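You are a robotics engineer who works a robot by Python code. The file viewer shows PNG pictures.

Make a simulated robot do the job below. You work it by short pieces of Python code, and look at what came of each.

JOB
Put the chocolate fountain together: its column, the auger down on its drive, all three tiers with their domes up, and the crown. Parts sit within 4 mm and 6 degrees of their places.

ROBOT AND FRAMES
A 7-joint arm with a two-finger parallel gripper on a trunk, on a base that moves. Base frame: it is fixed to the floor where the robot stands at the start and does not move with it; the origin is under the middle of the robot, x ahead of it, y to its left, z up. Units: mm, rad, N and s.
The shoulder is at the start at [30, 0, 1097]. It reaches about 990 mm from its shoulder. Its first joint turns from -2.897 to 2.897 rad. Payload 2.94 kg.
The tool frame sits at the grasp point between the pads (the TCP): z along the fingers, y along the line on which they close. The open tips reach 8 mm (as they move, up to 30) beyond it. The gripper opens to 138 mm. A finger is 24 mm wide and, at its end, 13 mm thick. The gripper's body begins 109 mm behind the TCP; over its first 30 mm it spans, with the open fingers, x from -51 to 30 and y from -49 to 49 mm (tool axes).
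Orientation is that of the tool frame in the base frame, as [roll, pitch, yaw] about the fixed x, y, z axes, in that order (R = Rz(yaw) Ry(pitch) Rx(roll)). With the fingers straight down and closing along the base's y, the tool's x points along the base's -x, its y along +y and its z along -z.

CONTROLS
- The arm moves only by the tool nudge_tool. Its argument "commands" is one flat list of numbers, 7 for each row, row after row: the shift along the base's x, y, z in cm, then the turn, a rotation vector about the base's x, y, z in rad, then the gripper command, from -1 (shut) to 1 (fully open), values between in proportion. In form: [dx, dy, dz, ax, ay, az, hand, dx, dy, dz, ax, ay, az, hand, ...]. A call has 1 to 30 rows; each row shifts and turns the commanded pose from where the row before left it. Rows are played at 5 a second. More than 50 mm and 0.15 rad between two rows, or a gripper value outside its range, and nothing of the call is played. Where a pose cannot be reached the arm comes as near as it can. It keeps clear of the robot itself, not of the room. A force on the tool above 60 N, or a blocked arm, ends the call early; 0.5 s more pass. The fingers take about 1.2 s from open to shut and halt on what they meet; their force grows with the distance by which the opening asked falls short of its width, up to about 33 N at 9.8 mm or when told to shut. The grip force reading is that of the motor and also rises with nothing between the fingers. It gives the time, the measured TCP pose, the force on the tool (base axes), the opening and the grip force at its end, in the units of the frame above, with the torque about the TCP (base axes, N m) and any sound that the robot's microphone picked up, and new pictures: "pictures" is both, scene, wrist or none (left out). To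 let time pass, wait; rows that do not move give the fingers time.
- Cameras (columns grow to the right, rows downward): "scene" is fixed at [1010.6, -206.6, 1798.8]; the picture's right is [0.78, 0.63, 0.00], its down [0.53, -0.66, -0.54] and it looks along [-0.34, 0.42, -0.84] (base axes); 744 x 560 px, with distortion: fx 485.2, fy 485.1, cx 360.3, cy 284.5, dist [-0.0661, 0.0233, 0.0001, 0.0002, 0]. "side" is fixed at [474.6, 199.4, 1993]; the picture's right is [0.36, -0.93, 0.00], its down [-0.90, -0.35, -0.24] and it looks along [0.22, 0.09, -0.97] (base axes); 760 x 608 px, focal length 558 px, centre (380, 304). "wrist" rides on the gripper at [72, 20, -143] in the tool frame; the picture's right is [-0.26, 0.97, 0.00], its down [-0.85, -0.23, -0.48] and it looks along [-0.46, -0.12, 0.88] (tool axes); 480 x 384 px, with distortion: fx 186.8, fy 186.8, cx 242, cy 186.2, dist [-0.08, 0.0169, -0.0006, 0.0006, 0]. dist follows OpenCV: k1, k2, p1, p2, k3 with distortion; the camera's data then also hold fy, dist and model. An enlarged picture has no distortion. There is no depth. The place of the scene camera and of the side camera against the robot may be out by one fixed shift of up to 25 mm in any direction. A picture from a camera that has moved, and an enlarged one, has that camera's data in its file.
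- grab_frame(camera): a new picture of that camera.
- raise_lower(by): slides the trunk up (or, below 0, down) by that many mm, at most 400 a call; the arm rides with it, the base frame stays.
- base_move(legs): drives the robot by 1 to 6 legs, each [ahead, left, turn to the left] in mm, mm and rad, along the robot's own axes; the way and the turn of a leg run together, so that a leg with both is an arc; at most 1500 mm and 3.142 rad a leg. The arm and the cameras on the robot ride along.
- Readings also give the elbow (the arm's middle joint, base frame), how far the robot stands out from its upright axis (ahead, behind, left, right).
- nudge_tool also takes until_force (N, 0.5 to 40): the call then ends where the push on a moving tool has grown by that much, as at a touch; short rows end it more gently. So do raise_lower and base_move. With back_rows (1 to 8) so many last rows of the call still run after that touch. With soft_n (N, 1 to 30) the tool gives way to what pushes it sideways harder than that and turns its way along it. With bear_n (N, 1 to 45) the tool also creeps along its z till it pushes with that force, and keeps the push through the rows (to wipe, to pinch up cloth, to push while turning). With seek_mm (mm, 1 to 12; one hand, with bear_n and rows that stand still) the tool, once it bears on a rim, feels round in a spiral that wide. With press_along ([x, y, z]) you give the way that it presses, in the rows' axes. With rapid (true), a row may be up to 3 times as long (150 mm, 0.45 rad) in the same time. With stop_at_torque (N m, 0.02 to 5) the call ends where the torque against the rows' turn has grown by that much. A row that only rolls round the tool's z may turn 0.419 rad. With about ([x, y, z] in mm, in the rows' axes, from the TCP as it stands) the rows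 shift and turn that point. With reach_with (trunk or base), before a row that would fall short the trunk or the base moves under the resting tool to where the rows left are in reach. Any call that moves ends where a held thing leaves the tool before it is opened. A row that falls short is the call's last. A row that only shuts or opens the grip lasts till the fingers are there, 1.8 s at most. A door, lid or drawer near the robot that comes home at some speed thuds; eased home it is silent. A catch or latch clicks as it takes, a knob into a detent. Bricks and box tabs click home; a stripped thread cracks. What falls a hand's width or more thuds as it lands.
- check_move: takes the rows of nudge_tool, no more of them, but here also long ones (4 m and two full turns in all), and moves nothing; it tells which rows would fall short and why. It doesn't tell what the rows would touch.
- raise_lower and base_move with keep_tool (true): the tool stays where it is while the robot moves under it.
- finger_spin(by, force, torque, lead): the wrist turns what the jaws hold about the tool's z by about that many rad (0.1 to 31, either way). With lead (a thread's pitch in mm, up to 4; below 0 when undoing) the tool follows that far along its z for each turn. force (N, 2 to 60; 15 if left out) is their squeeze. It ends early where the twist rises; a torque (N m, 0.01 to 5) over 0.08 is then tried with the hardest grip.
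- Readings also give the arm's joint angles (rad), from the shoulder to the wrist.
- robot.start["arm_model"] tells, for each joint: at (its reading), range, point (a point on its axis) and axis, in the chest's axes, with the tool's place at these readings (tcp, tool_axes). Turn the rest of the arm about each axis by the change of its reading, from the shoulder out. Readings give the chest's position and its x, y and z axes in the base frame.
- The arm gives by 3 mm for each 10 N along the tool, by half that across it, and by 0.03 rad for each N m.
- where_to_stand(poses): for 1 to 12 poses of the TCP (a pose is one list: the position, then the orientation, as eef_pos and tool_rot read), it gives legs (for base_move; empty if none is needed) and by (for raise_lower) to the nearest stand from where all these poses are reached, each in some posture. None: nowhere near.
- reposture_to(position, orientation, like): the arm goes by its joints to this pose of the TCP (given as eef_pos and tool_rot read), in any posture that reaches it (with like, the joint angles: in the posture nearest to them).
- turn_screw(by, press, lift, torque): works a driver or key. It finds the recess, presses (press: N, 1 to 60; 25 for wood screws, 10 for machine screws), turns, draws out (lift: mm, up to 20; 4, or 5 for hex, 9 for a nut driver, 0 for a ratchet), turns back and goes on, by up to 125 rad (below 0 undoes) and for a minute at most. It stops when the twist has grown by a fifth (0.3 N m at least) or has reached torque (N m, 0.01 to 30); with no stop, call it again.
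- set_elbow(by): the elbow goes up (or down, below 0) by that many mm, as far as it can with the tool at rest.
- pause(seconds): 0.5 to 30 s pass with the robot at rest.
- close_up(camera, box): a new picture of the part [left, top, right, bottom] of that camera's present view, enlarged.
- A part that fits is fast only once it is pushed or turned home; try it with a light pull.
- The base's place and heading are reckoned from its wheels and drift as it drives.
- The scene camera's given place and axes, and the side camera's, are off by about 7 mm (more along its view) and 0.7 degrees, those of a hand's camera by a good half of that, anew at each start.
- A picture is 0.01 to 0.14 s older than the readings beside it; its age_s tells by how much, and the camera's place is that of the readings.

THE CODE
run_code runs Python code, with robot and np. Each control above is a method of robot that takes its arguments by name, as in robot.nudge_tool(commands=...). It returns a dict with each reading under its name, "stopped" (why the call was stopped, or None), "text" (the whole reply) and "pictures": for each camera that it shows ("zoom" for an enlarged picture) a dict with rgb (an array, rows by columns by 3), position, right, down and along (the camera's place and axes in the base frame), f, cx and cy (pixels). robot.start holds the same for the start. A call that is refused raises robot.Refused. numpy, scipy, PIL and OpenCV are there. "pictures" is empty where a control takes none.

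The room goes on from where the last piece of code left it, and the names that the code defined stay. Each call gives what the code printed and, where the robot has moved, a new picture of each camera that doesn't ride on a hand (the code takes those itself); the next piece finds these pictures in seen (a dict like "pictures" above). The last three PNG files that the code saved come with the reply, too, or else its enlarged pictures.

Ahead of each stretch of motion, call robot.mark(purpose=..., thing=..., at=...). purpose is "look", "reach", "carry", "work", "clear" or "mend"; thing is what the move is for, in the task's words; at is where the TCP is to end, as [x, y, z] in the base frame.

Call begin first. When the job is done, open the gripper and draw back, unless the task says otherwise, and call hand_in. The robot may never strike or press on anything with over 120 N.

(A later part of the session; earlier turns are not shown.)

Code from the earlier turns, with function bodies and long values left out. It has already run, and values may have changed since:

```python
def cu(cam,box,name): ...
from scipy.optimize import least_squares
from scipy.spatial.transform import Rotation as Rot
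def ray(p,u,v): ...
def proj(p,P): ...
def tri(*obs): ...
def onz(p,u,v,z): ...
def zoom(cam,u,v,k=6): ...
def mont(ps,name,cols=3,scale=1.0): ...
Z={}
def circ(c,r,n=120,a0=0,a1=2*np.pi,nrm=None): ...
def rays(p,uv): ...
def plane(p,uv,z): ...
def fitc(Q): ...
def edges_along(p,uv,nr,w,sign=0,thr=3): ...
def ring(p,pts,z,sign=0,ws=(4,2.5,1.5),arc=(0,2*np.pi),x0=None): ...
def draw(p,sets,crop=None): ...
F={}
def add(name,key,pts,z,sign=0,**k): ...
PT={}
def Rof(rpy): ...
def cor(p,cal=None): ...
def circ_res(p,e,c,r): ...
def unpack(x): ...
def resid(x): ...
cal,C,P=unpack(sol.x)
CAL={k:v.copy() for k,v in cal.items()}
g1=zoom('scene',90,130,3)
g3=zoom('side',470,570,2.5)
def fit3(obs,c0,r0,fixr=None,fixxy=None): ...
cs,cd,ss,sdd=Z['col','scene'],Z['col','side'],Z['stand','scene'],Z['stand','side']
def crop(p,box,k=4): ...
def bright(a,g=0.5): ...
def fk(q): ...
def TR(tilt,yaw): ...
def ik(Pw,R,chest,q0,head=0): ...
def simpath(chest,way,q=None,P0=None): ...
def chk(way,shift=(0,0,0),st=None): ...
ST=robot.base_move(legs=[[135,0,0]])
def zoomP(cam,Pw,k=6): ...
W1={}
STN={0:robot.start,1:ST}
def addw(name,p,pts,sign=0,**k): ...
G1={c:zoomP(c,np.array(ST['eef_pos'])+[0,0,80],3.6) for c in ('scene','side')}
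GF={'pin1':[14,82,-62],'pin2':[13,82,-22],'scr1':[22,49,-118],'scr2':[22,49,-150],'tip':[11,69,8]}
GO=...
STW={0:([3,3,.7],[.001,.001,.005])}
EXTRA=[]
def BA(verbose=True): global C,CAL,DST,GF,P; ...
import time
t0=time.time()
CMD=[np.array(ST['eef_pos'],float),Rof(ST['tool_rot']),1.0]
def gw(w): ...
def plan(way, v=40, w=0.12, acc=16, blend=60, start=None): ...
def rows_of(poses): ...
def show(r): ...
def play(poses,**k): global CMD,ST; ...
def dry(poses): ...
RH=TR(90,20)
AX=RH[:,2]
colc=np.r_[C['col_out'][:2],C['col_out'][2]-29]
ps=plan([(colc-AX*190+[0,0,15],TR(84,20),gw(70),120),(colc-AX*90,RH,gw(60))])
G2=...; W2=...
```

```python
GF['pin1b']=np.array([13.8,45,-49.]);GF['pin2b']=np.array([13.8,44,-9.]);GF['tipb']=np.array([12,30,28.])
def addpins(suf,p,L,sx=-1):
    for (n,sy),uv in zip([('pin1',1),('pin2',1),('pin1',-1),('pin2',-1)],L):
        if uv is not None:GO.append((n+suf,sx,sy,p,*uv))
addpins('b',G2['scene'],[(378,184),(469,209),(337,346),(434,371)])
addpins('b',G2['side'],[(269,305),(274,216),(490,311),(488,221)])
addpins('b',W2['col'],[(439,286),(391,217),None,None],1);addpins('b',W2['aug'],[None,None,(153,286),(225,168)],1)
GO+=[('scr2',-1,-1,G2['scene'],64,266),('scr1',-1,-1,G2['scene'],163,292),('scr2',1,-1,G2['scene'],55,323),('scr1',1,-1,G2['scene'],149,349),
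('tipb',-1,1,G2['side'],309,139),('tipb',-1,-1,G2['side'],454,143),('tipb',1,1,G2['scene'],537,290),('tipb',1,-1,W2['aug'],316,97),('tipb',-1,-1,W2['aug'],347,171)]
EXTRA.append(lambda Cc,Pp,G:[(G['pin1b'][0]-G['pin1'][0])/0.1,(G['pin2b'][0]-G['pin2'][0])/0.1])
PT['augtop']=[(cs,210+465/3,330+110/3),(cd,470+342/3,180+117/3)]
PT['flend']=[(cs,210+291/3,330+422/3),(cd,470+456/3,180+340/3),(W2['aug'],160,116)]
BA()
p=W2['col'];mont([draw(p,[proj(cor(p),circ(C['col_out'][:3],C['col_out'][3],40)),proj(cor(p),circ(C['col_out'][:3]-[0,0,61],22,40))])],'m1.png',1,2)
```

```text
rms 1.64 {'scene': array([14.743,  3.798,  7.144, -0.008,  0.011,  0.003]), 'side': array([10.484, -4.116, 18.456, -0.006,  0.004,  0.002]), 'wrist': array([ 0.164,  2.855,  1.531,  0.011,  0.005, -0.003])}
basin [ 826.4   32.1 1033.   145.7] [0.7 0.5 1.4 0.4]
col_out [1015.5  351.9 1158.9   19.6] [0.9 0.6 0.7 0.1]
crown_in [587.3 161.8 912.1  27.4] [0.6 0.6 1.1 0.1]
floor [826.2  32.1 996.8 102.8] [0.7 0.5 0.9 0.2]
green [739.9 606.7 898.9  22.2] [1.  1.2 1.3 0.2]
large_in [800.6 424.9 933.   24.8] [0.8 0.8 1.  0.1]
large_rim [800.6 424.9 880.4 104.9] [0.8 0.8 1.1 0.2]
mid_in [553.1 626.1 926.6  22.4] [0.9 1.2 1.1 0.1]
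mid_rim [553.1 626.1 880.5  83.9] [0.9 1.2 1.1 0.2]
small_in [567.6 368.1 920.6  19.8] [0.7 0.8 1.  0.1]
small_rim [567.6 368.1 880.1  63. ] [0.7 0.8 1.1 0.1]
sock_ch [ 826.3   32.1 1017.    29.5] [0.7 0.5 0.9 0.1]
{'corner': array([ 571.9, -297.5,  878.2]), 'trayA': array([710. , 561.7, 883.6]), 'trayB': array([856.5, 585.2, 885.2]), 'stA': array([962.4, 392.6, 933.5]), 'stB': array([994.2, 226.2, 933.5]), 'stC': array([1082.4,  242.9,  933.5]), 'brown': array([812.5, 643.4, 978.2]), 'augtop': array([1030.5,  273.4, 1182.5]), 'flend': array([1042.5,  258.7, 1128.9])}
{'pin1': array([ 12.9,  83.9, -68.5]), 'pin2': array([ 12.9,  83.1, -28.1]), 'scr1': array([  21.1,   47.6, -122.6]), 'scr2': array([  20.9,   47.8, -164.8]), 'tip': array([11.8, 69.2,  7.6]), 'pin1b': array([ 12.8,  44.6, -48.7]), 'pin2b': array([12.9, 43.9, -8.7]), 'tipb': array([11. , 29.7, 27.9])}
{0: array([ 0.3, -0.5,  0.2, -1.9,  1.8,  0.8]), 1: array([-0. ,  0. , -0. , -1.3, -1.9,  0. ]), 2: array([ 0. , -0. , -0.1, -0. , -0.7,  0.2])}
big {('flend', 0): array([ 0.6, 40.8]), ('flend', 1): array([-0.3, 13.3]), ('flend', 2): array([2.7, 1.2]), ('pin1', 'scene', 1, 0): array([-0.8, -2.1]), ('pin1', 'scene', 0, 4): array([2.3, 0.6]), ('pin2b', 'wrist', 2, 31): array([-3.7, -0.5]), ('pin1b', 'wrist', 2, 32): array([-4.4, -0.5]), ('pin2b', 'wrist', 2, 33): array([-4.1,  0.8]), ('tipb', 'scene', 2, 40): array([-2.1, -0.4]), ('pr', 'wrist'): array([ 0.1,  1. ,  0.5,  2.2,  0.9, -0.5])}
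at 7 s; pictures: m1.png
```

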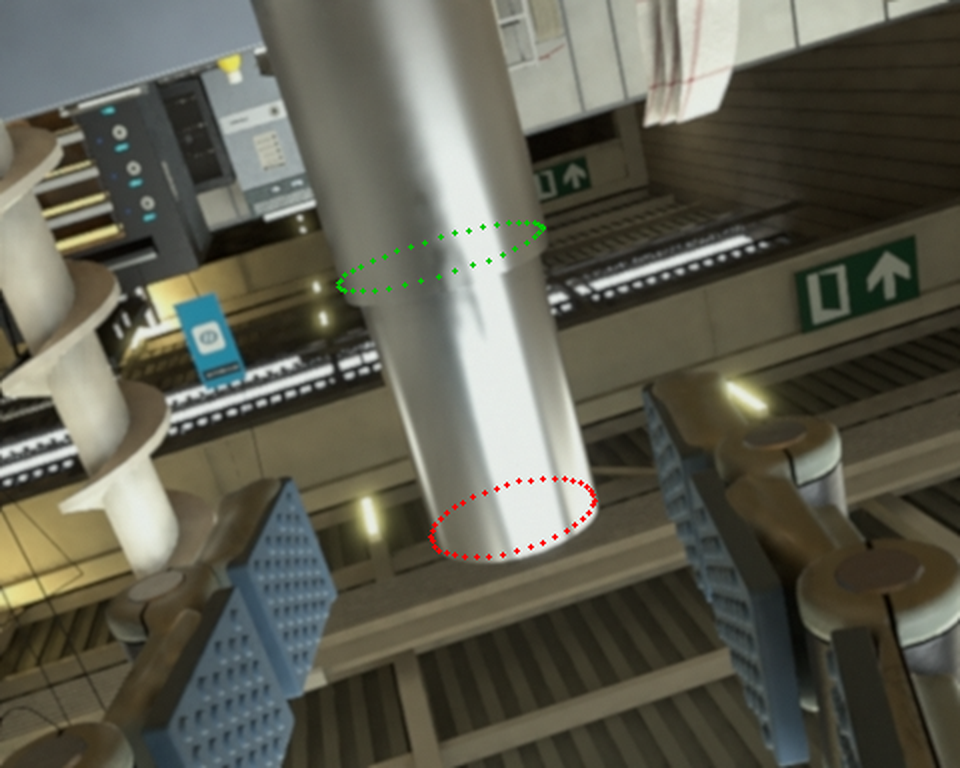

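```python
PT['flend']=PT['flend'][:2]
BA()
p=W2['col'];p2=W2['aug']
mont([draw(p,[proj(cor(p),circ(C['col_out'][:3],C['col_out'][3],40)),proj(cor(p),circ(C['col_out'][:3]-[0,0,61],22,40))]),draw(p2,[proj(cor(p2),P['flend']),proj(cor(p2),circ(P['augtop'],6.7,20))])],'m1.png',2,1.6)
```

```text
rms 0.49 {'scene': array([14.69 ,  3.423,  7.518, -0.008,  0.011,  0.003]), 'side': array([10.871, -3.794, 18.57 , -0.006,  0.004,  0.001]), 'wrist': array([ 0.156,  2.928,  1.118,  0.012,  0.004, -0.003])}
basin [ 826.    32.1 1033.6  145.6] [0.7 0.5 1.4 0.4]
col_out [1014.9  351.6 1159.4   19.5] [0.9 0.7 0.7 0.1]
crown_in [587.1 161.6 912.8  27.4] [0.6 0.6 1.1 0.1]
floor [825.9  32.1 997.5 102.7] [0.7 0.5 0.9 0.2]
green [739.5 606.2 899.6  22.2] [1.  1.2 1.3 0.2]
large_in [800.2 424.6 933.7  24.8] [0.8 0.8 1.  0.1]
large_rim [800.2 424.6 881.1 104.8] [0.8 0.8 1.1 0.2]
mid_in [552.7 625.6 927.3  22.3] [0.9 1.2 1.1 0.1]
mid_rim [552.8 625.6 881.3  83.8] [0.9 1.2 1.1 0.2]
small_in [567.4 367.7 921.3  19.8] [0.7 0.8 1.  0.1]
small_rim [567.4 367.7 880.8  62.9] [0.7 0.8 1.1 0.1]
sock_ch [ 825.9   32.1 1017.7   29.5] [0.7 0.5 0.8 0.1]
{'corner': array([ 571.9, -297.3,  879. ]), 'trayA': array([709.6, 561.3, 884.3]), 'trayB': array([856. , 584.8, 885.9]), 'stA': array([961.8, 392.3, 934.2]), 'stB': array([993.6, 226.1, 934.2]), 'stC': array([1081.7,  242.9,  934.2]), 'brown': array([812. , 643. , 978.8]), 'augtop': array([1029.9,  273.3, 1183. ]), 'flend': array([1032.8,  258.8, 1152.4])}
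{'pin1': array([ 13.2,  83.8, -69. ]), 'pin2': array([ 13.2,  83. , -28.7]), 'scr1': array([  21.1,   47.4, -123. ]), 'scr2': array([  20.9,   47.7, -165.2]), 'tip': array([11.8, 69.3,  7.6]), 'pin1b': array([ 13. ,  44.5, -49.2]), 'pin2b': array([13.2, 43.9, -9.2]), 'tipb': array([11. , 29.8, 27.7])}
{0: array([ 0.5, -0.5,  0.2, -1.9,  1.2,  1.2]), 1: array([-0. ,  0. , -0. , -1.2, -2.6,  0.3]), 2: array([ 0. , -0. , -0. ,  0.1,  0.1, -0.2])}
big {('pin1', 'scene', 1, 0): array([-0.6, -2.2]), ('pin2', 'scene', 1, 3): array([2.1, 1.8]), ('pin1', 'scene', 0, 4): array([2.4, 0.6]), ('pin2b', 'wrist', 2, 31): array([-3.7, -0.6]), ('pin1b', 'wrist', 2, 32): array([-4.6, -0.6]), ('pin2b', 'wrist', 2, 33): array([-4.2,  0.6]), ('pr', 'wrist'): array([ 0.1,  1. ,  0.4,  2.3,  0.9, -0.5])}
at 7 s; pictures: m1.png
```

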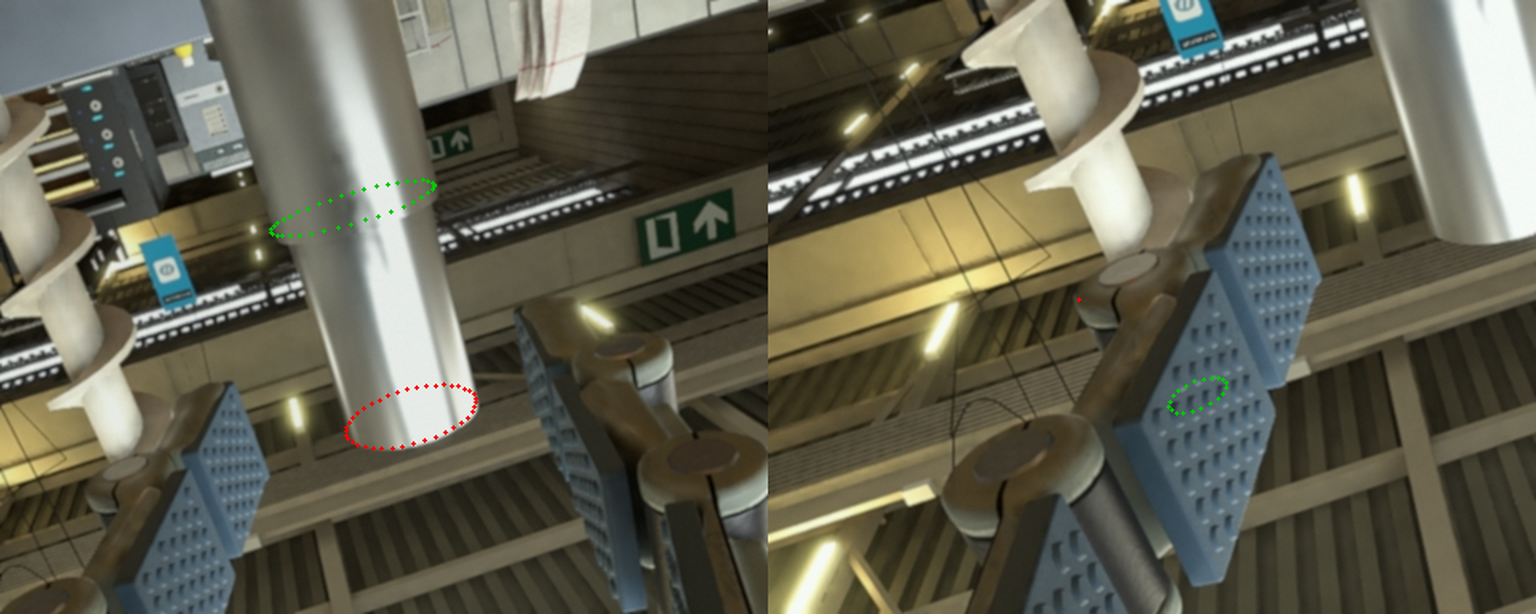

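```python
colc=np.r_[C['col_out'][:2],C['col_out'][2]-26]
tgt=colc-AX*11.5
ps=plan([(tgt+[0.4,-0.4,0.5],RH,gw(60))],v=30,acc=14)
play(ps+[(ps[-1][0],RH,gw(46)),(ps[-1][0],RH,-1)])
G3={c:zoomP(c,colc-[0,0,30],6) for c in ('scene','side')}
mont(list(G3.values()),'m1.png',2)
```

```text
t 8.9 stop None pos [1002.2, 347.0, 1132.2] err [-2.3 -0.3 -1.7] [-0.6  0.5 -3.1] F [-0.2, -0.3, 0.1] T [0.01, -0.02, -0.04] grip 38.1 33.1 q [-0.89, 1.201, -1.04, 1.134, -0.016, -0.485, 0.948] chest [134.5, -0.2, 1097.1]
    {'mean force': [-0.05, 0.49, 0.12], "joints allow a turn about the tool's z of": [5.585, -5.76]}
at 9 s; pictures: scene, side, m1.png
```

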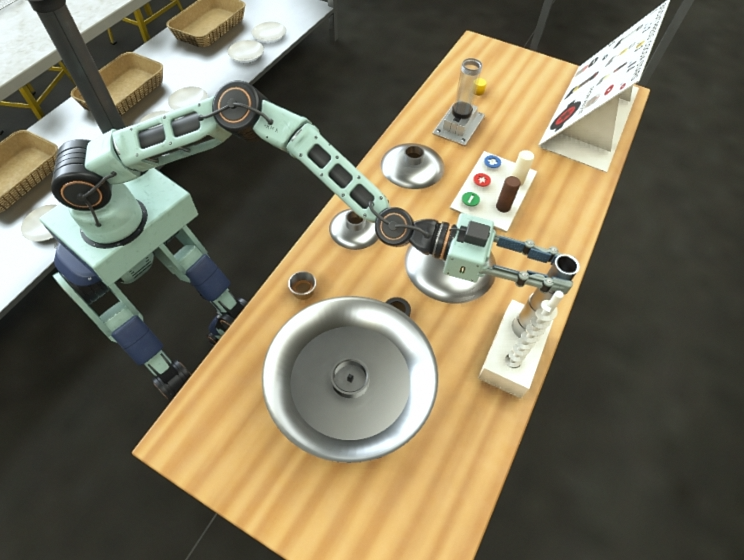

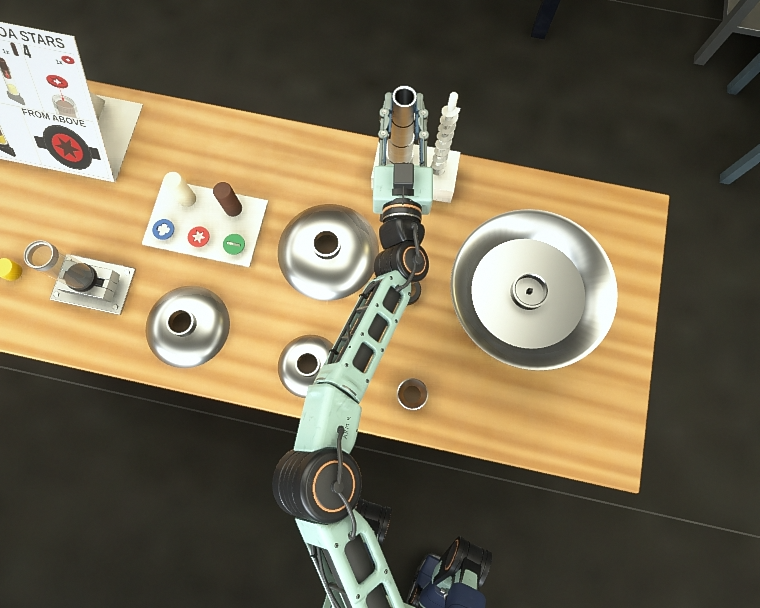

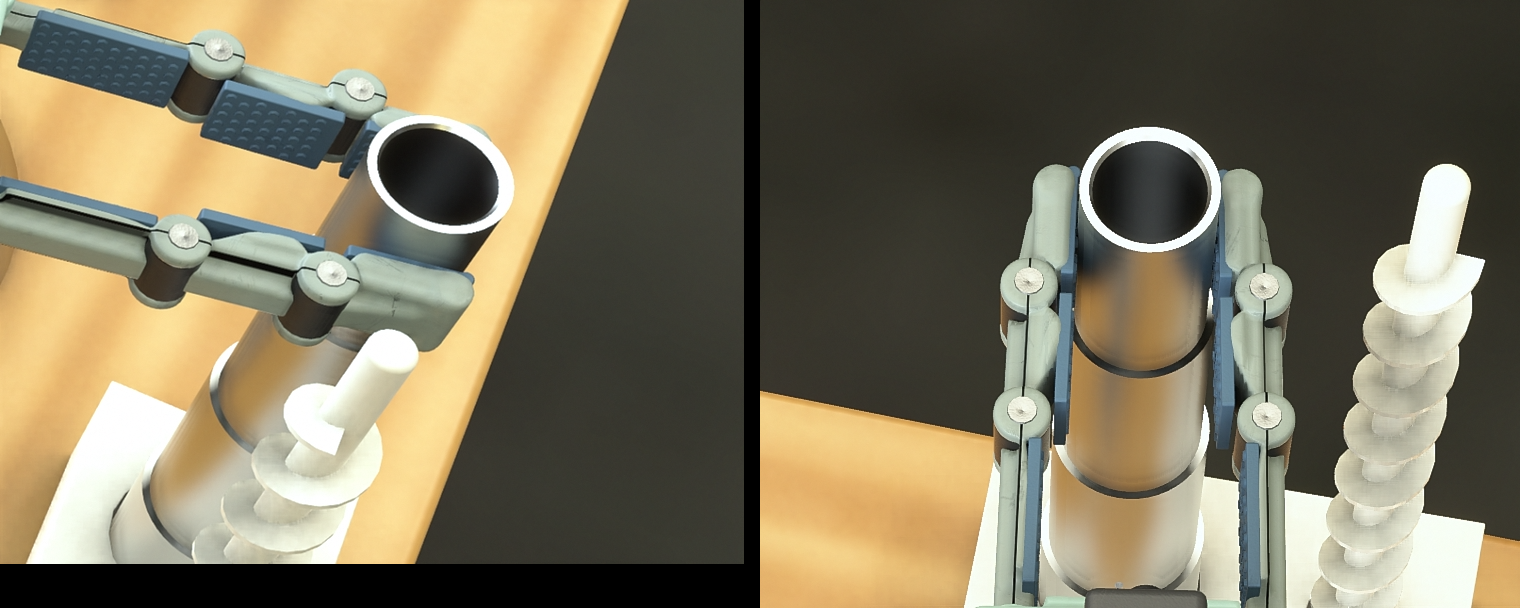

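```python
STN[3]=ST
for p in G3.values():p['stn']=3
GF['pin1c']=np.array([13.2,34,-48.]);GF['pin2c']=np.array([13.2,33,-8.])
addpins('c',G3['scene'],[(218.5,49),(360.5,90),(183.5,236),(332,273)])
addpins('c',G3['side'],[(262,410),(269,281),(507,415),(504.5,286)])
EXTRA.append(lambda Cc,Pp,G:[(G['pin1c'][0]-G['pin1'][0])/0.1,(G['pin2c'][0]-G['pin2'][0])/0.1])
gp=np.array(ST['eef_pos']);colgrip=(gp.copy(),Rof(ST['tool_rot']))
off=C['col_out'][:3]-gp;print('column top from TCP',off)
SK=C['sock_ch'][:2].copy()
over=np.r_[SK-off[:2],gp[2]+1030-885]
c0=CMD[0].copy()
ps=plan([(c0+[0,0,95],None,None,35),([925,305,1300],None,None,80),(over+[6,14,34],None,None,25),(over,None,None)],v=34,acc=10)
if dry(ps):
    robot.mark(purpose='carry',thing='column',at=(over-[0,0,32]).round().tolist())
    play(ps+[ps[-1]]*2)
    G4={c:zoomP(c,np.array(ST['eef_pos']),6) for c in ('scene','side')}
    B4={c:zoomP(c,np.r_[SK,1080],6) for c in ('scene','side')}
    mont(list(G4.values())+list(B4.values()),'m1.png',2)
```

```text
column top from TCP [12.743  4.637 27.234]
19 rows: every row is in reach
t 13.9 stop None pos [809.2, 26.7, 1277.0] err [-4.  -0.8 -0.2] [ 3.2  2.  -3.1] F [-0.5, -0.7, -4.8] T [-0.02, 0.09, -0.03] grip 38.1 32.6 q [-0.869, 0.333, -1.203, 2.026, -0.782, -0.979, 0.895] chest [135.9, -0.7, 1097.1]
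    {'mean force': [0.05, 0.03, -4.23], "joints allow a turn about the tool's z of": [2.269, -5.585]}
at 14 s; pictures: scene, side, m1.png
```

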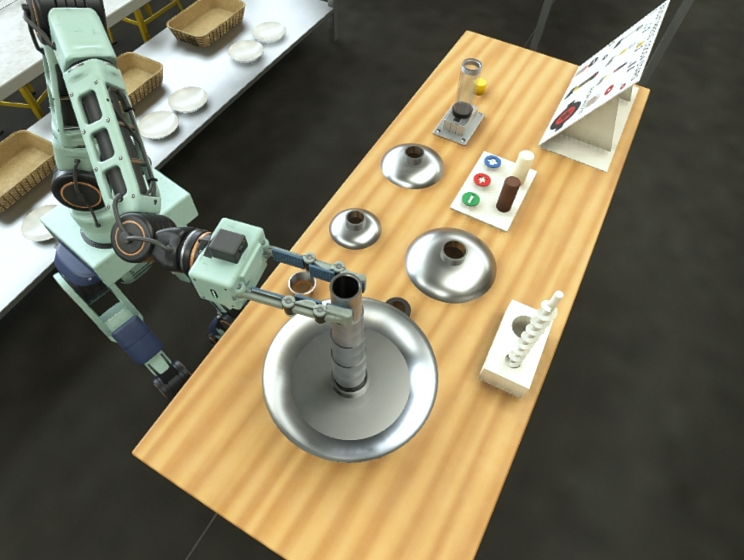

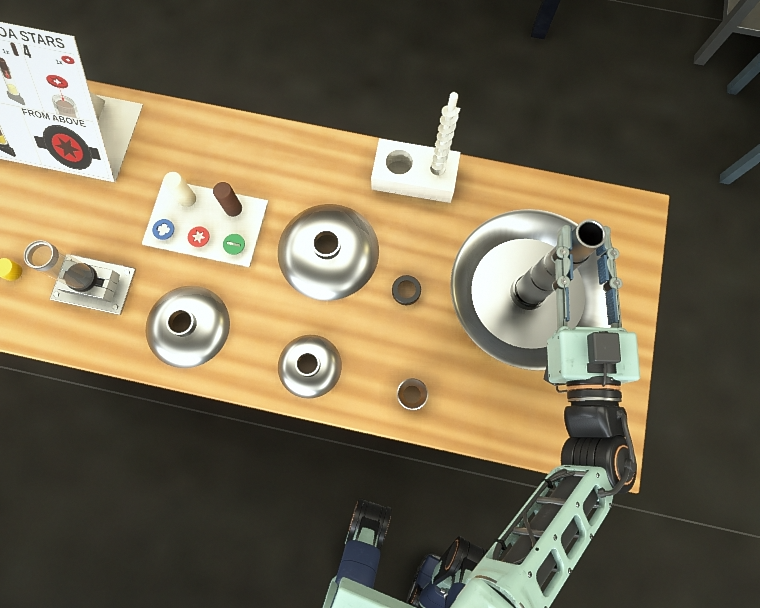

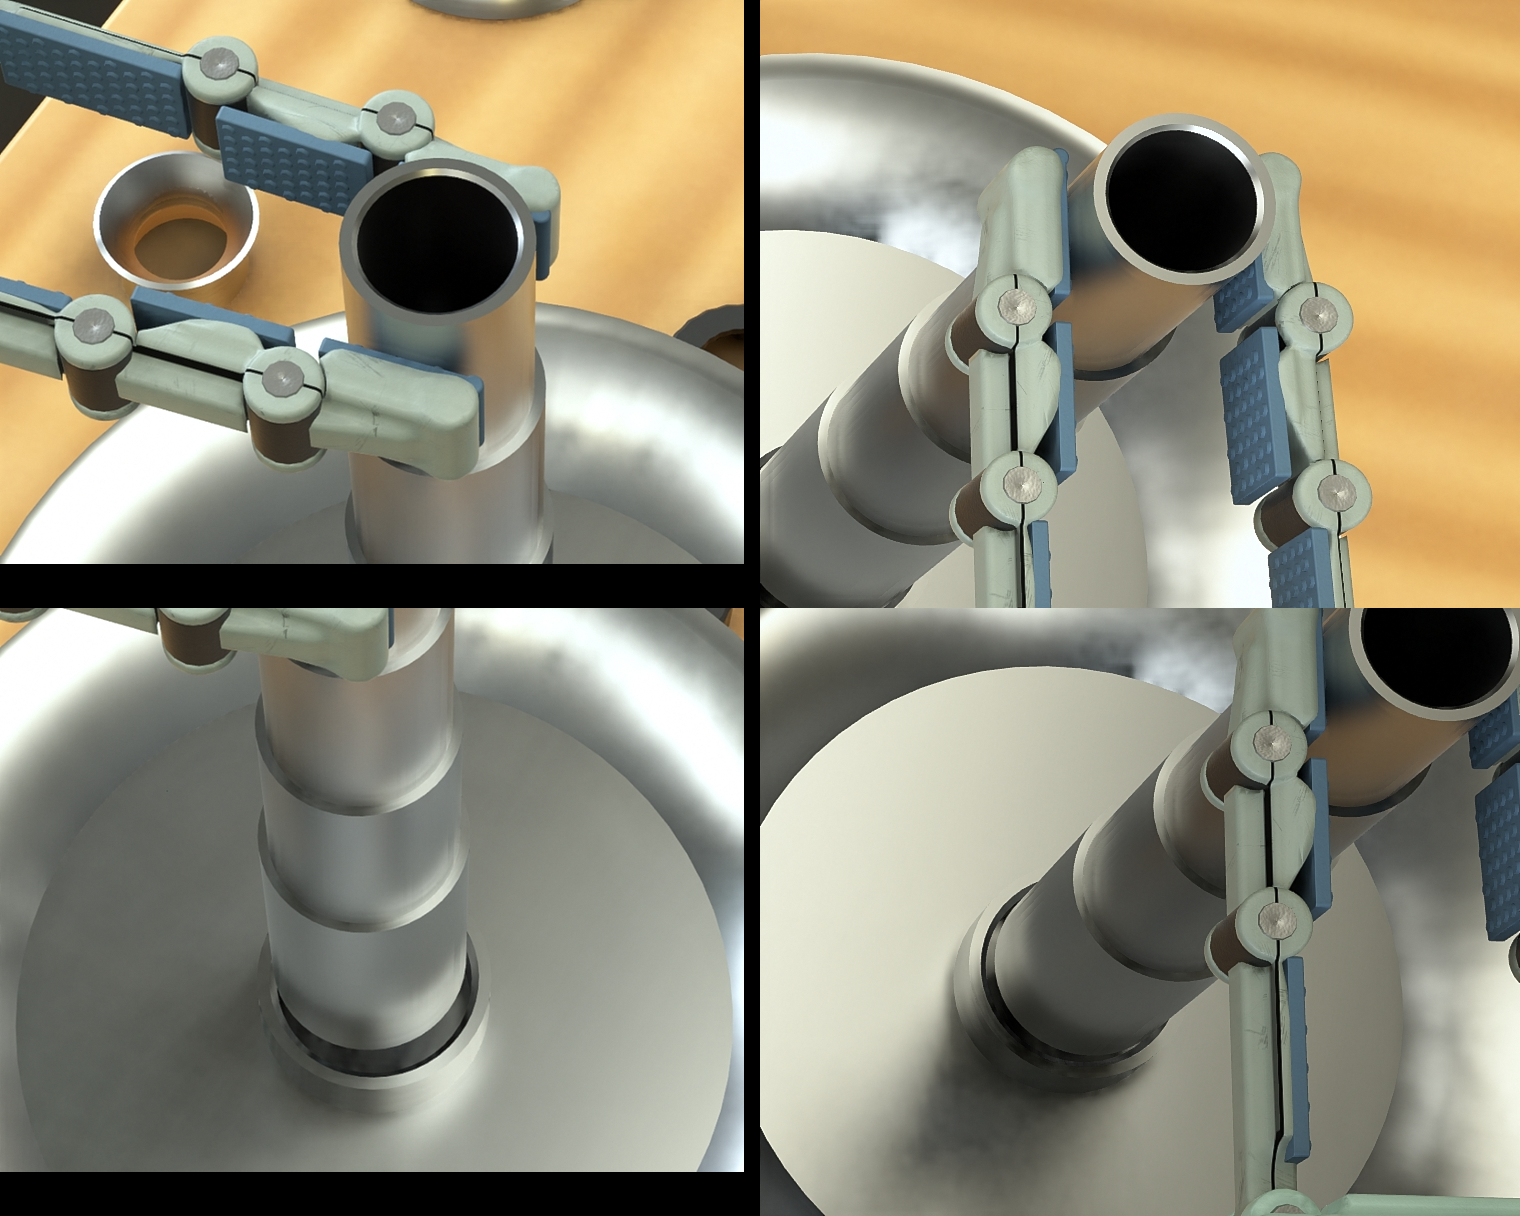

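```python
STN[4]=ST
for p in G4.values():p['stn']=4
addpins('c',G4['scene'],[(219,64),(395.5,118),(94,325.5),(283,381.5)])
addpins('c',G4['side'],[(262.5,484.5),(257.5,306.5),(577,493),(558.5,315)])
BA()
def ring2(ps,c0,r0,sign=0,ws=(5,3,1.5),arcs=None,fixr=None,thr=3,name=''):
    # fit one level circle to edges in several pictures
    c,r=np.array(c0,float),r0
    for w in ws:
        obs=[]
        for i,p in enumerate(ps):
            q=cor(p);arc=(0,2*np.pi)
            if arcs is not None:
                h=arcs[i] if hasattr(arcs,'__len__') else arcs
                a=np.arctan2(*(q['position']-c)[1::-1])
                arc=(a+np.radians(h[0]),a+np.radians(h[1])) if hasattr(h,'__len__') else (a-np.radians(h),a+np.radians(h))
            uv=proj(q,circ(c,r,80,*arc));t=proj(q,circ(c,r,80,arc[0]+1e-3,arc[1]+1e-3))-uv
            n=np.c_[t[:,1],-t[:,0]];n/=np.linalg.norm(n,axis=1)[:,None];n*=np.sign(((uv-proj(q,c))*n).sum(1))[:,None]
            obs.append((p,edges_along(q,uv,n,w,sign[i] if hasattr(sign,'__len__') else sign,thr)))
        def f(x):return np.concatenate([circ_res(cor(p),e,x[:3],fixr or x[3]) for p,e in obs])
        s=least_squares(f,[*c,r],loss='cauchy',f_scale=0.4);c,r=s.x[:3],(fixr or s.x[3])
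    ok=abs(s.fun)<1
    print(name,np.r_[c,r].round(2),'inl',ok.sum(),'/',[len(e) for p,e in obs],'rms',s.fun[ok].std().round(2))
    return np.r_[c,r],obs
def ringm(L,z,name='',r0=None,**k):
    q=fitc(plane(cor(L[0][0]),np.array(L[0][1],float),z))[0]
    x,_=fit3(L,[q[0],q[1],z],q[2],fixr=k.get('fixr'))
    return ring2([p for p,_ in L],x[:3],x[3],name=name,**k)
top,o1=ringm([(G4['scene'],[(357,243),(437,176),(518,245),(438,314)]),(G4['side'],[(348,197),(420,130),(497,205),(425,271)])],1303,'top_in',sign=1,ws=(3,1.5))
topo,o1=ringm([(G4['scene'],[(339,243),(437,158),(536,243),(438,326)]),(G4['side'],[(333,193),(422,113),(516,203),(427,284)])],1303,'top_out',ws=(2.5,1.5))
bot,o2=ringm([(B4['scene'],[(280,392),(320,432),(368,442),(420,430),(458,390)]),(B4['side'],[(236,350),(250,405),(290,439),(335,448),(385,432)])],1030,'bottom',arcs=70,ws=(3,1.5))
s1,o3=ringm([(B4['scene'],[(262,260),(310,311),(365,324),(420,310),(462,267)]),(B4['side'],[(314,270),(330,325),(370,362),(420,373)])],1115,'step1',arcs=[70,(-50,50)],ws=(3,1.5),thr=1.5)
s2,o4=ringm([(B4['scene'],[(259,145),(305,196),(360,208),(415,194),(455,152)]),(B4['side'],[(393,190),(408,243),(440,277),(460,287)])],1180,'step2',arcs=[70,(-50,25)],ws=(3,1.5),thr=1.5)
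mont([draw(B4[c],[o[i][1] for o in (o2,o3,o4)]) for i,c in enumerate(('scene','side'))],'m1.png',2)
```

```text
rms 0.5 {'scene': array([14.814,  3.185,  7.072, -0.008,  0.011,  0.003]), 'side': array([10.128, -4.032, 18.122, -0.006,  0.004,  0.002]), 'wrist': array([ 0.202,  2.925,  1.156,  0.012,  0.004, -0.003])}
basin [ 826.1   32.2 1033.1  145.7] [0.7 0.5 1.3 0.4]
col_out [1015.3  352.1 1159.    19.6] [0.8 0.5 0.6 0.1]
crown_in [587.  161.9 912.2  27.4] [0.6 0.5 0.9 0.1]
floor [826.   32.3 997.  102.8] [0.7 0.4 0.8 0.2]
green [739.7 607.  898.7  22.2] [0.9 1.1 1.2 0.2]
large_in [800.4 425.1 932.9  24.8] [0.7 0.7 0.9 0.1]
large_rim [800.4 425.1 880.3 104.9] [0.7 0.7 1.  0.2]
mid_in [552.8 626.4 926.4  22.4] [0.8 1.1 1.  0.1]
mid_rim [552.8 626.4 880.4  83.9] [0.8 1.1 1.  0.2]
small_in [567.3 368.2 920.5  19.8] [0.7 0.7 0.9 0.1]
small_rim [567.3 368.2 880.   63. ] [0.7 0.7 1.  0.1]
sock_ch [ 826.    32.2 1017.2   29.5] [0.6 0.4 0.7 0.1]
{'corner': array([ 571.6, -297.5,  878.4]), 'trayA': array([709.8, 562. , 883.4]), 'trayB': array([856.3, 585.5, 885. ]), 'stA': array([962.2, 392.7, 933.5]), 'stB': array([994. , 226.4, 933.5]), 'stC': array([1082.2,  243.1,  933.5]), 'brown': array([812.3, 643.8, 978. ]), 'augtop': array([1030.3,  273.6, 1182.6]), 'flend': array([1033.1,  259.1, 1152. ])}
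{'pin1': array([ 13.1,  83.8, -68.9]), 'pin2': array([ 13.1,  83.1, -28.5]), 'scr1': array([  21.1,   47.5, -122.9]), 'scr2': array([  20.9,   47.8, -165. ]), 'tip': array([11.8, 69.3,  7.6]), 'pin1b': array([ 13. ,  44.6, -49. ]), 'pin2b': array([13.1, 43.9, -8.9]), 'tipb': array([11. , 29.8, 27.9]), 'pin1c': array([ 13.2,  33.6, -46.5]), 'pin2c': array([13.1, 32.6, -6.5])}
{0: array([ 0.1, -0.2,  0.3, -2.1,  1.1,  1. ]), 1: array([-0.2,  0.2,  0. , -1.4, -2.6,  0.2]), 2: array([ 0. ,  0.2, -0.3,  0. ,  0.1, -0.3]), 3: array([-0.3, -0.1,  0.8, -0.3,  0. , -0.1]), 4: array([ 0.9, -0.5, -0.4,  0.4,  0.1, -0.1])}
big {('pin1', 'scene', 1, 0): array([-0.8, -2.1]), ('pin2', 'scene', 1, 3): array([2. , 2.1]), ('pin1', 'scene', 0, 4): array([2.2, 0.5]), ('pin2b', 'wrist', 2, 31): array([-3.8, -0.5]), ('pin1b', 'wrist', 2, 32): array([-4.5, -0.7]), ('pin2b', 'wrist', 2, 33): array([-3.9,  0.7]), ('pin2c', 'scene', 4, 54): array([-0.1, -2.3]), ('pr', 'wrist'): array([ 0.1,  1. ,  0.4,  2.4,  0.8, -0.5]), ('st', 0): array([ 0. , -0.1,  0.4, -2.1,  1.1,  0.2])}
top_in [ 823.68   30.99 1301.36   16.02] inl 131 / [76, 69] rms 0.47
top_out [ 823.75   30.93 1302.64   19.48] inl 144 / [66, 79] rms 0.35
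bottom [ 824.02   32.63 1027.76   26.98] inl 157 / [79, 79] rms 0.13
step1 [ 823.96   32.09 1112.83   26.97] inl 158 / [80, 78] rms 0.14
step2 [ 823.9    31.68 1177.71   24.44] inl 157 / [80, 77] rms 0.12
at 14 s; pictures: m1.png
```

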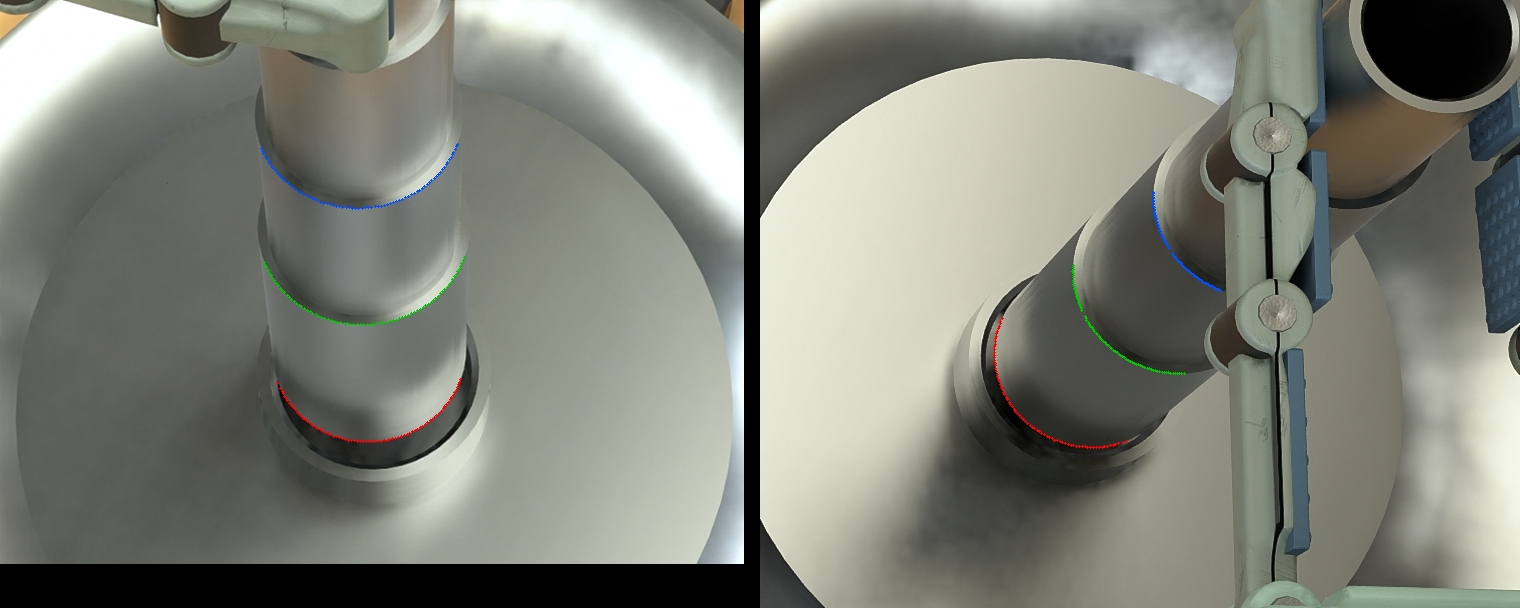

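```python
def sync():
    global CMD
    CMD=[np.array(ST['eef_pos'],float),Rof(ST['tool_rot']),CMD[2]]
def rv(x,y,z):return Rot.from_rotvec([x,y,z]).as_matrix()
sync();SK=C['sock_ch'][:2].copy()
c0=CMD[0].copy();R1=rv(-0.006,0.001,0)@CMD[1];d=np.array([2.25,1.15,0])
zs=[2,5,9,13,17,21,25,27.5,29,30,31,31.8,32.5]
ps=[(c0+d*min(1,(i+1)/2)-[0,0,z],R1,-1) for i,z in enumerate(zs)]
robot.mark(purpose='carry',thing='column',at=ps[-1][0].round().tolist())
play(ps,until_force=9)
def two(Pw,k=6):return [zoomP(c,np.array(Pw,float),k) for c in ('scene','side')]
G5=two(ST['eef_pos']);B5=two(np.r_[SK,1060])
top,_=ring2(G5,np.r_[SK,1272+(ST['eef_pos'][2]-1246.2)],19.5,name='top',ws=(4,2,1.5))
s1,_=ring2(B5,np.r_[SK,1082+(ST['eef_pos'][2]-1246.2)],27,name='step1',arcs=[70,(-50,40)],thr=1.5)
mont(G5+B5,'m1.png',2)
```

```text
t 17.0 stop None pos [813.6, 27.4, 1246.3] err [ 2.1 -0.4  1.8] [-0.8 -4.1  3. ] F [-1.1, -1.1, 1.3] T [-0.03, 0.07, -0.01] grip 38.1 32.5 q [-0.822, 0.419, -1.171, 2.059, -0.709, -1.068, 0.86] chest [135.6, -0.8, 1097.3]
    {"joints allow a turn about the tool's z of": [2.269, -5.585]}
top [ 826.7    32.42 1272.07   19.48] inl 137 / [67, 70] rms 0.24
step1 [ 826.44   32.   1082.3    26.98] inl 157 / [79, 78] rms 0.11
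at 17 s; pictures: scene, side, m1.png
```

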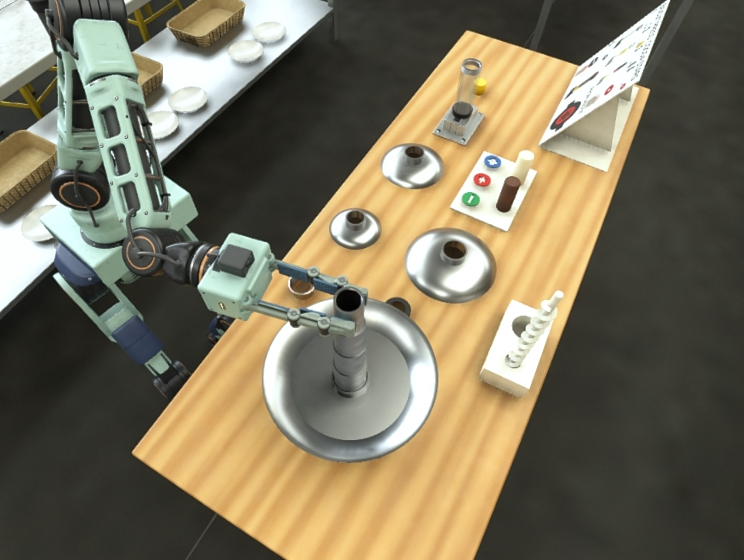

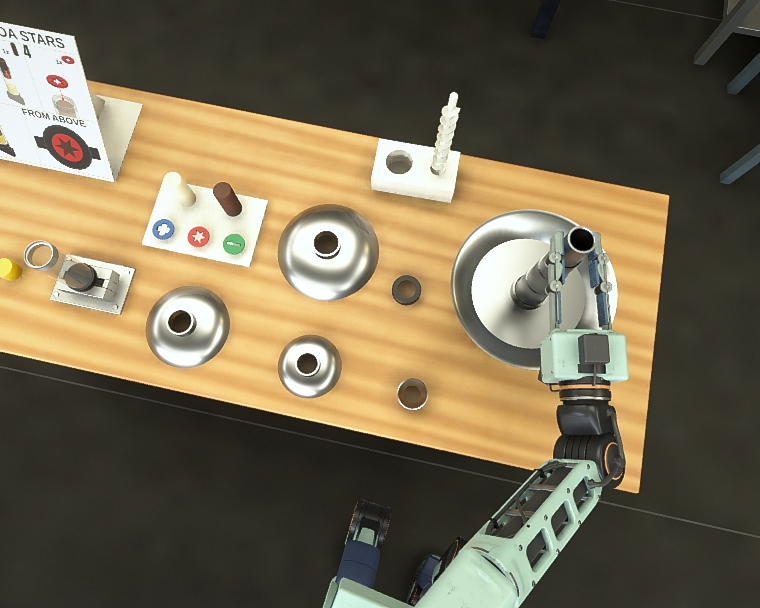

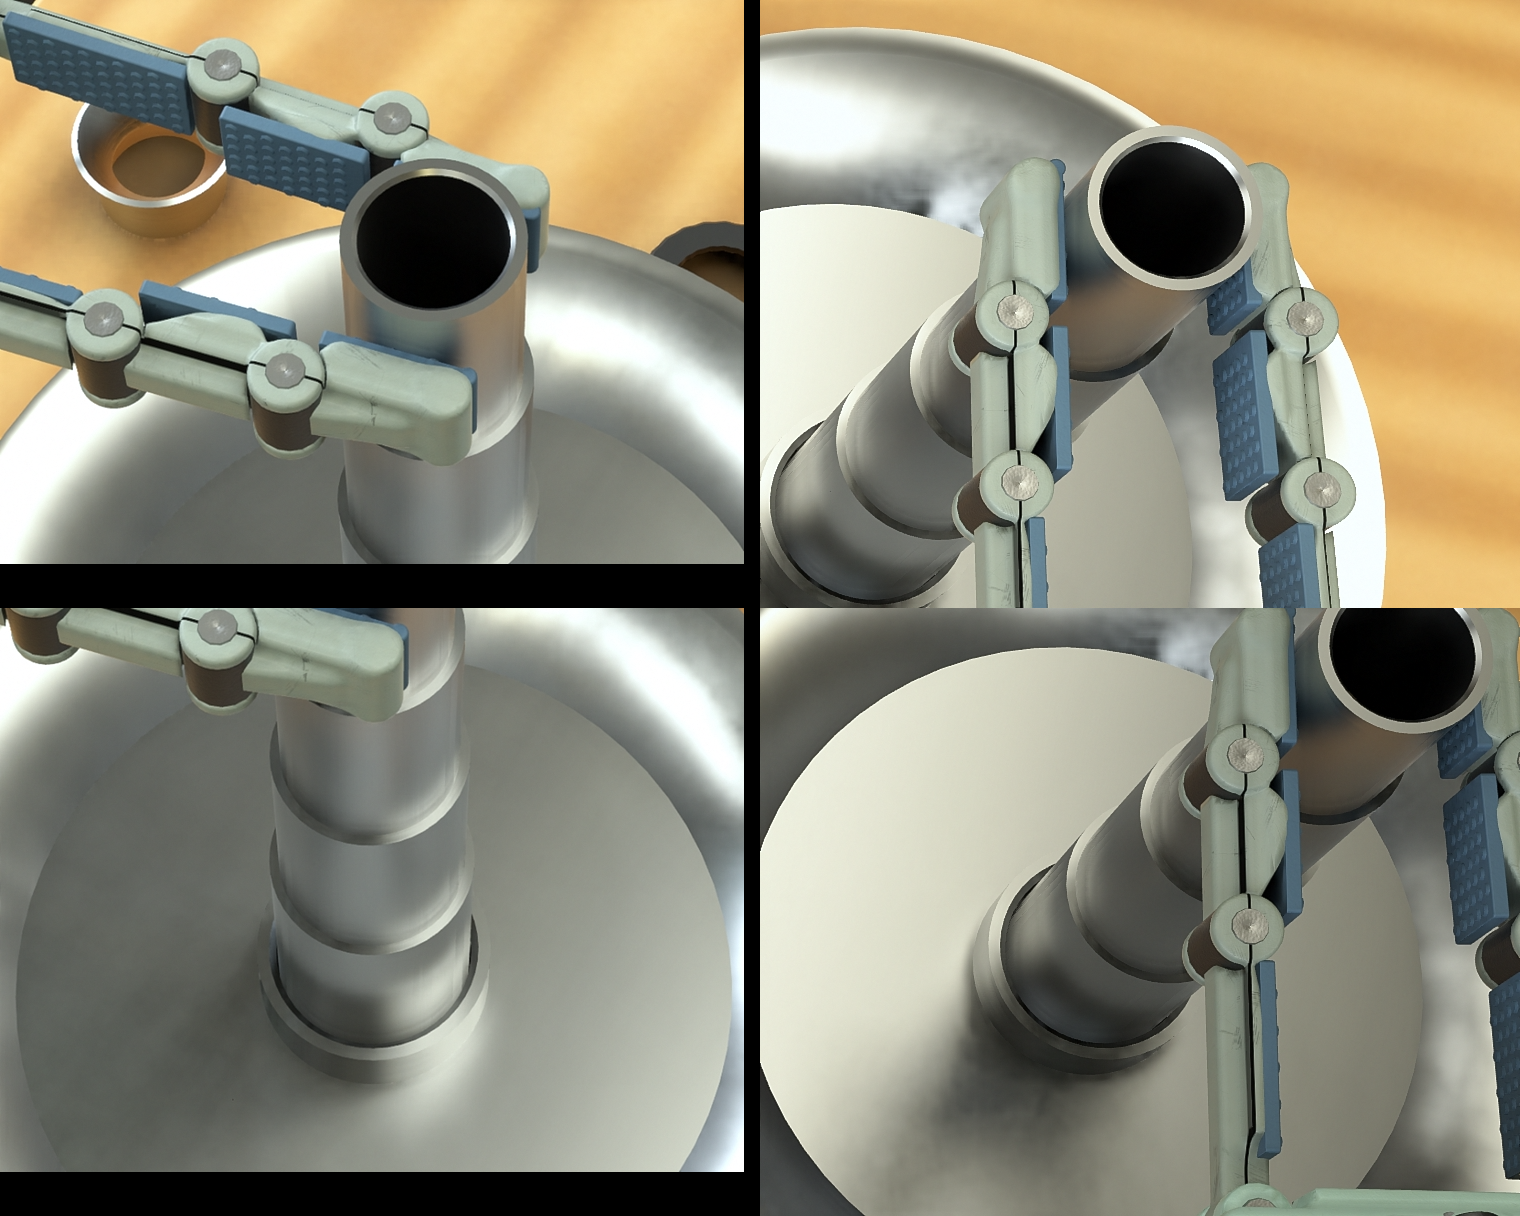

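```python
sync();LF=np.cross([0,0,1],AX);c0=CMD[0].copy()
robot.mark(purpose='clear',thing='column',at=(c0-AX*70).round().tolist())
play([(c0,CMD[1],gw(58))])
ag=P['augtop']-[0,0,8.5]
ps=plan([(c0-AX*85,RH,gw(58),30),(c0-AX*65+LF*135-[0,0,20],RH,gw(50),70),(ag-AX*200+[0,0,20],RH,gw(42),70),(ag-AX*55,RH,gw(40))],v=36,acc=12)
if dry(ps):
    robot.mark(purpose='reach',thing='auger',at=(ag-AX*13).round().tolist())
    play(ps)
    G6=two(ag-AX*30);B6=two(np.r_[SK,1250])
    ctop,_=ring2(B6,np.r_[SK,1272],19.5,name='top',ws=(4,2,1.5))
    mont(G6+B6,'m1.png',2)
```

```text
t 18.6 stop None pos [814.1, 28.4, 1245.4] err [ 0.5  1.  -0.9] [2.  0.3 0. ] F [-0.2, 0.1, 0.0] T [-0.01, -0.01, 0.01] grip 57.5 0.0 q [-0.815, 0.424, -1.166, 2.056, -0.705, -1.072, 0.862] chest [135.8, -0.7, 1097.2]
    {'mean force': [-0.24, 0.09, 0.11], "joints allow a turn about the tool's z of": [2.269, -5.585]}
17 rows: every row is in reach
t 22.5 stop None pos [978.2, 258.8, 1172.2] err [-0.4  4.  -1.9] [-0.9  1.6 -4.1] F [-0.1, -0.8, 0.1] T [0.01, -0.01, -0.03] grip 40.3 0.1 q [-0.78, 0.904, -0.813, 1.414, -0.197, -0.653, 0.77] chest [135.8, -0.6, 1097.4]
    {"joints allow a turn about the tool's z of": [5.76, -5.585]}
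top [ 826.18   31.73 1271.96   19.47] inl 157 / [78, 80] rms 0.31
at 22 s; pictures: scene, side, m1.png
```

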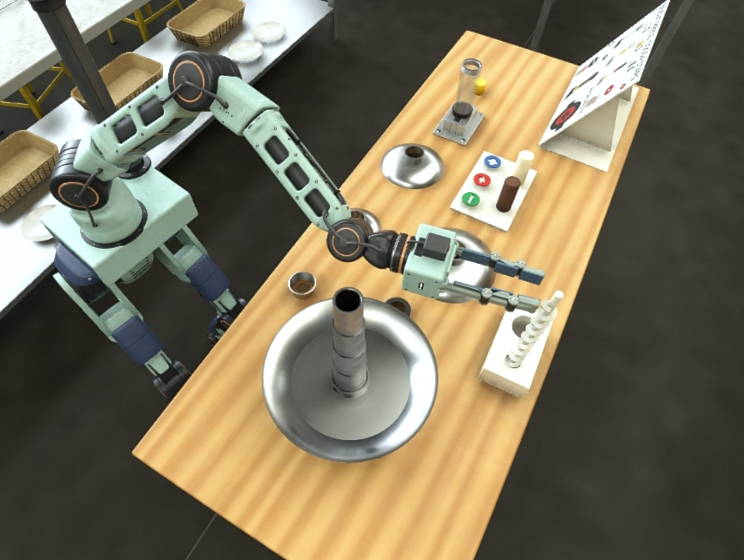

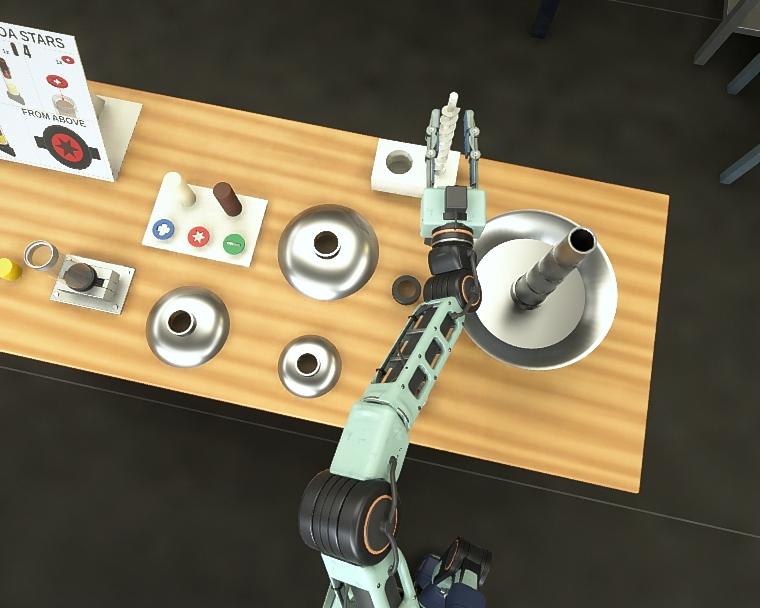

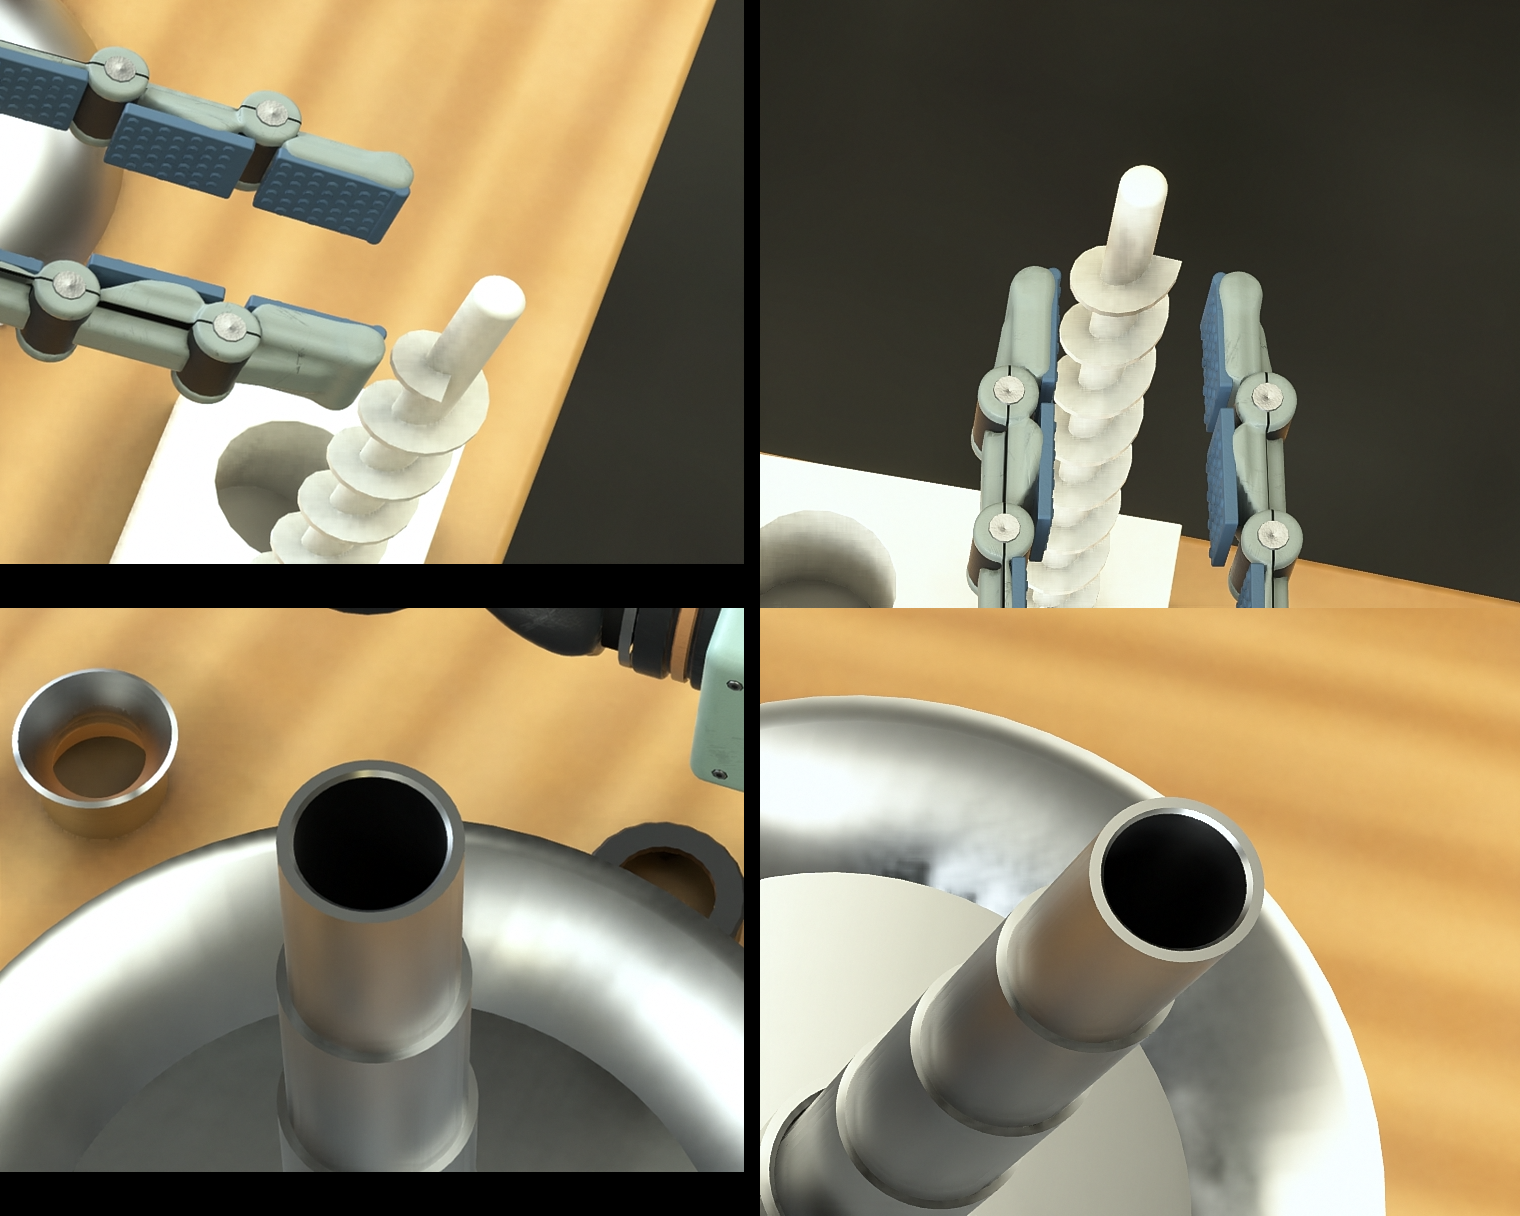

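```python
def tcp_from_pins(ps,L0,L1,z1=-46.5,z2=-6.5):
    X=[tri((cor(ps[0]),*a),(cor(ps[1]),*b)) for a,b in zip(L0,L1)];Q=np.array([x[0] for x in X])
    R=Rof(ST['tool_rot']);t=Q.mean(0)-R@[-13.1,0,(z1+z2)/2]
    print('tcp seen',t.round(1),'minus reading',(t-ST['eef_pos']).round(1),[x[1][0] for x in X]);return t
t=tcp_from_pins(G6,[(120.5,69),(272,114),(69,285),(230.5,327)],[(244.5,527.5),(249,390),(513,535),(507.5,396.5)])
r=robot.grab_frame(camera='wrist');print(r['text']);w=r['pictures']['wrist'];R=Rof(ST['tool_rot'])
wo=Rof(robot.start['tool_rot']).T@(robot.start['pictures']['wrist']['position']-np.array(robot.start['eef_pos']));print(wo,w['position']-R@wo)
```

```text
tcp seen [ 976.5  256.4 1171.5] minus reading [-1.7 -2.4 -0.7] [0.0, 0.1, 0.0, 0.0]
taken
[  71.412   20.034 -145.149] [ 981.082  258.799 1173.161]
at 22 s; pictures: none, as the robot has not moved
```

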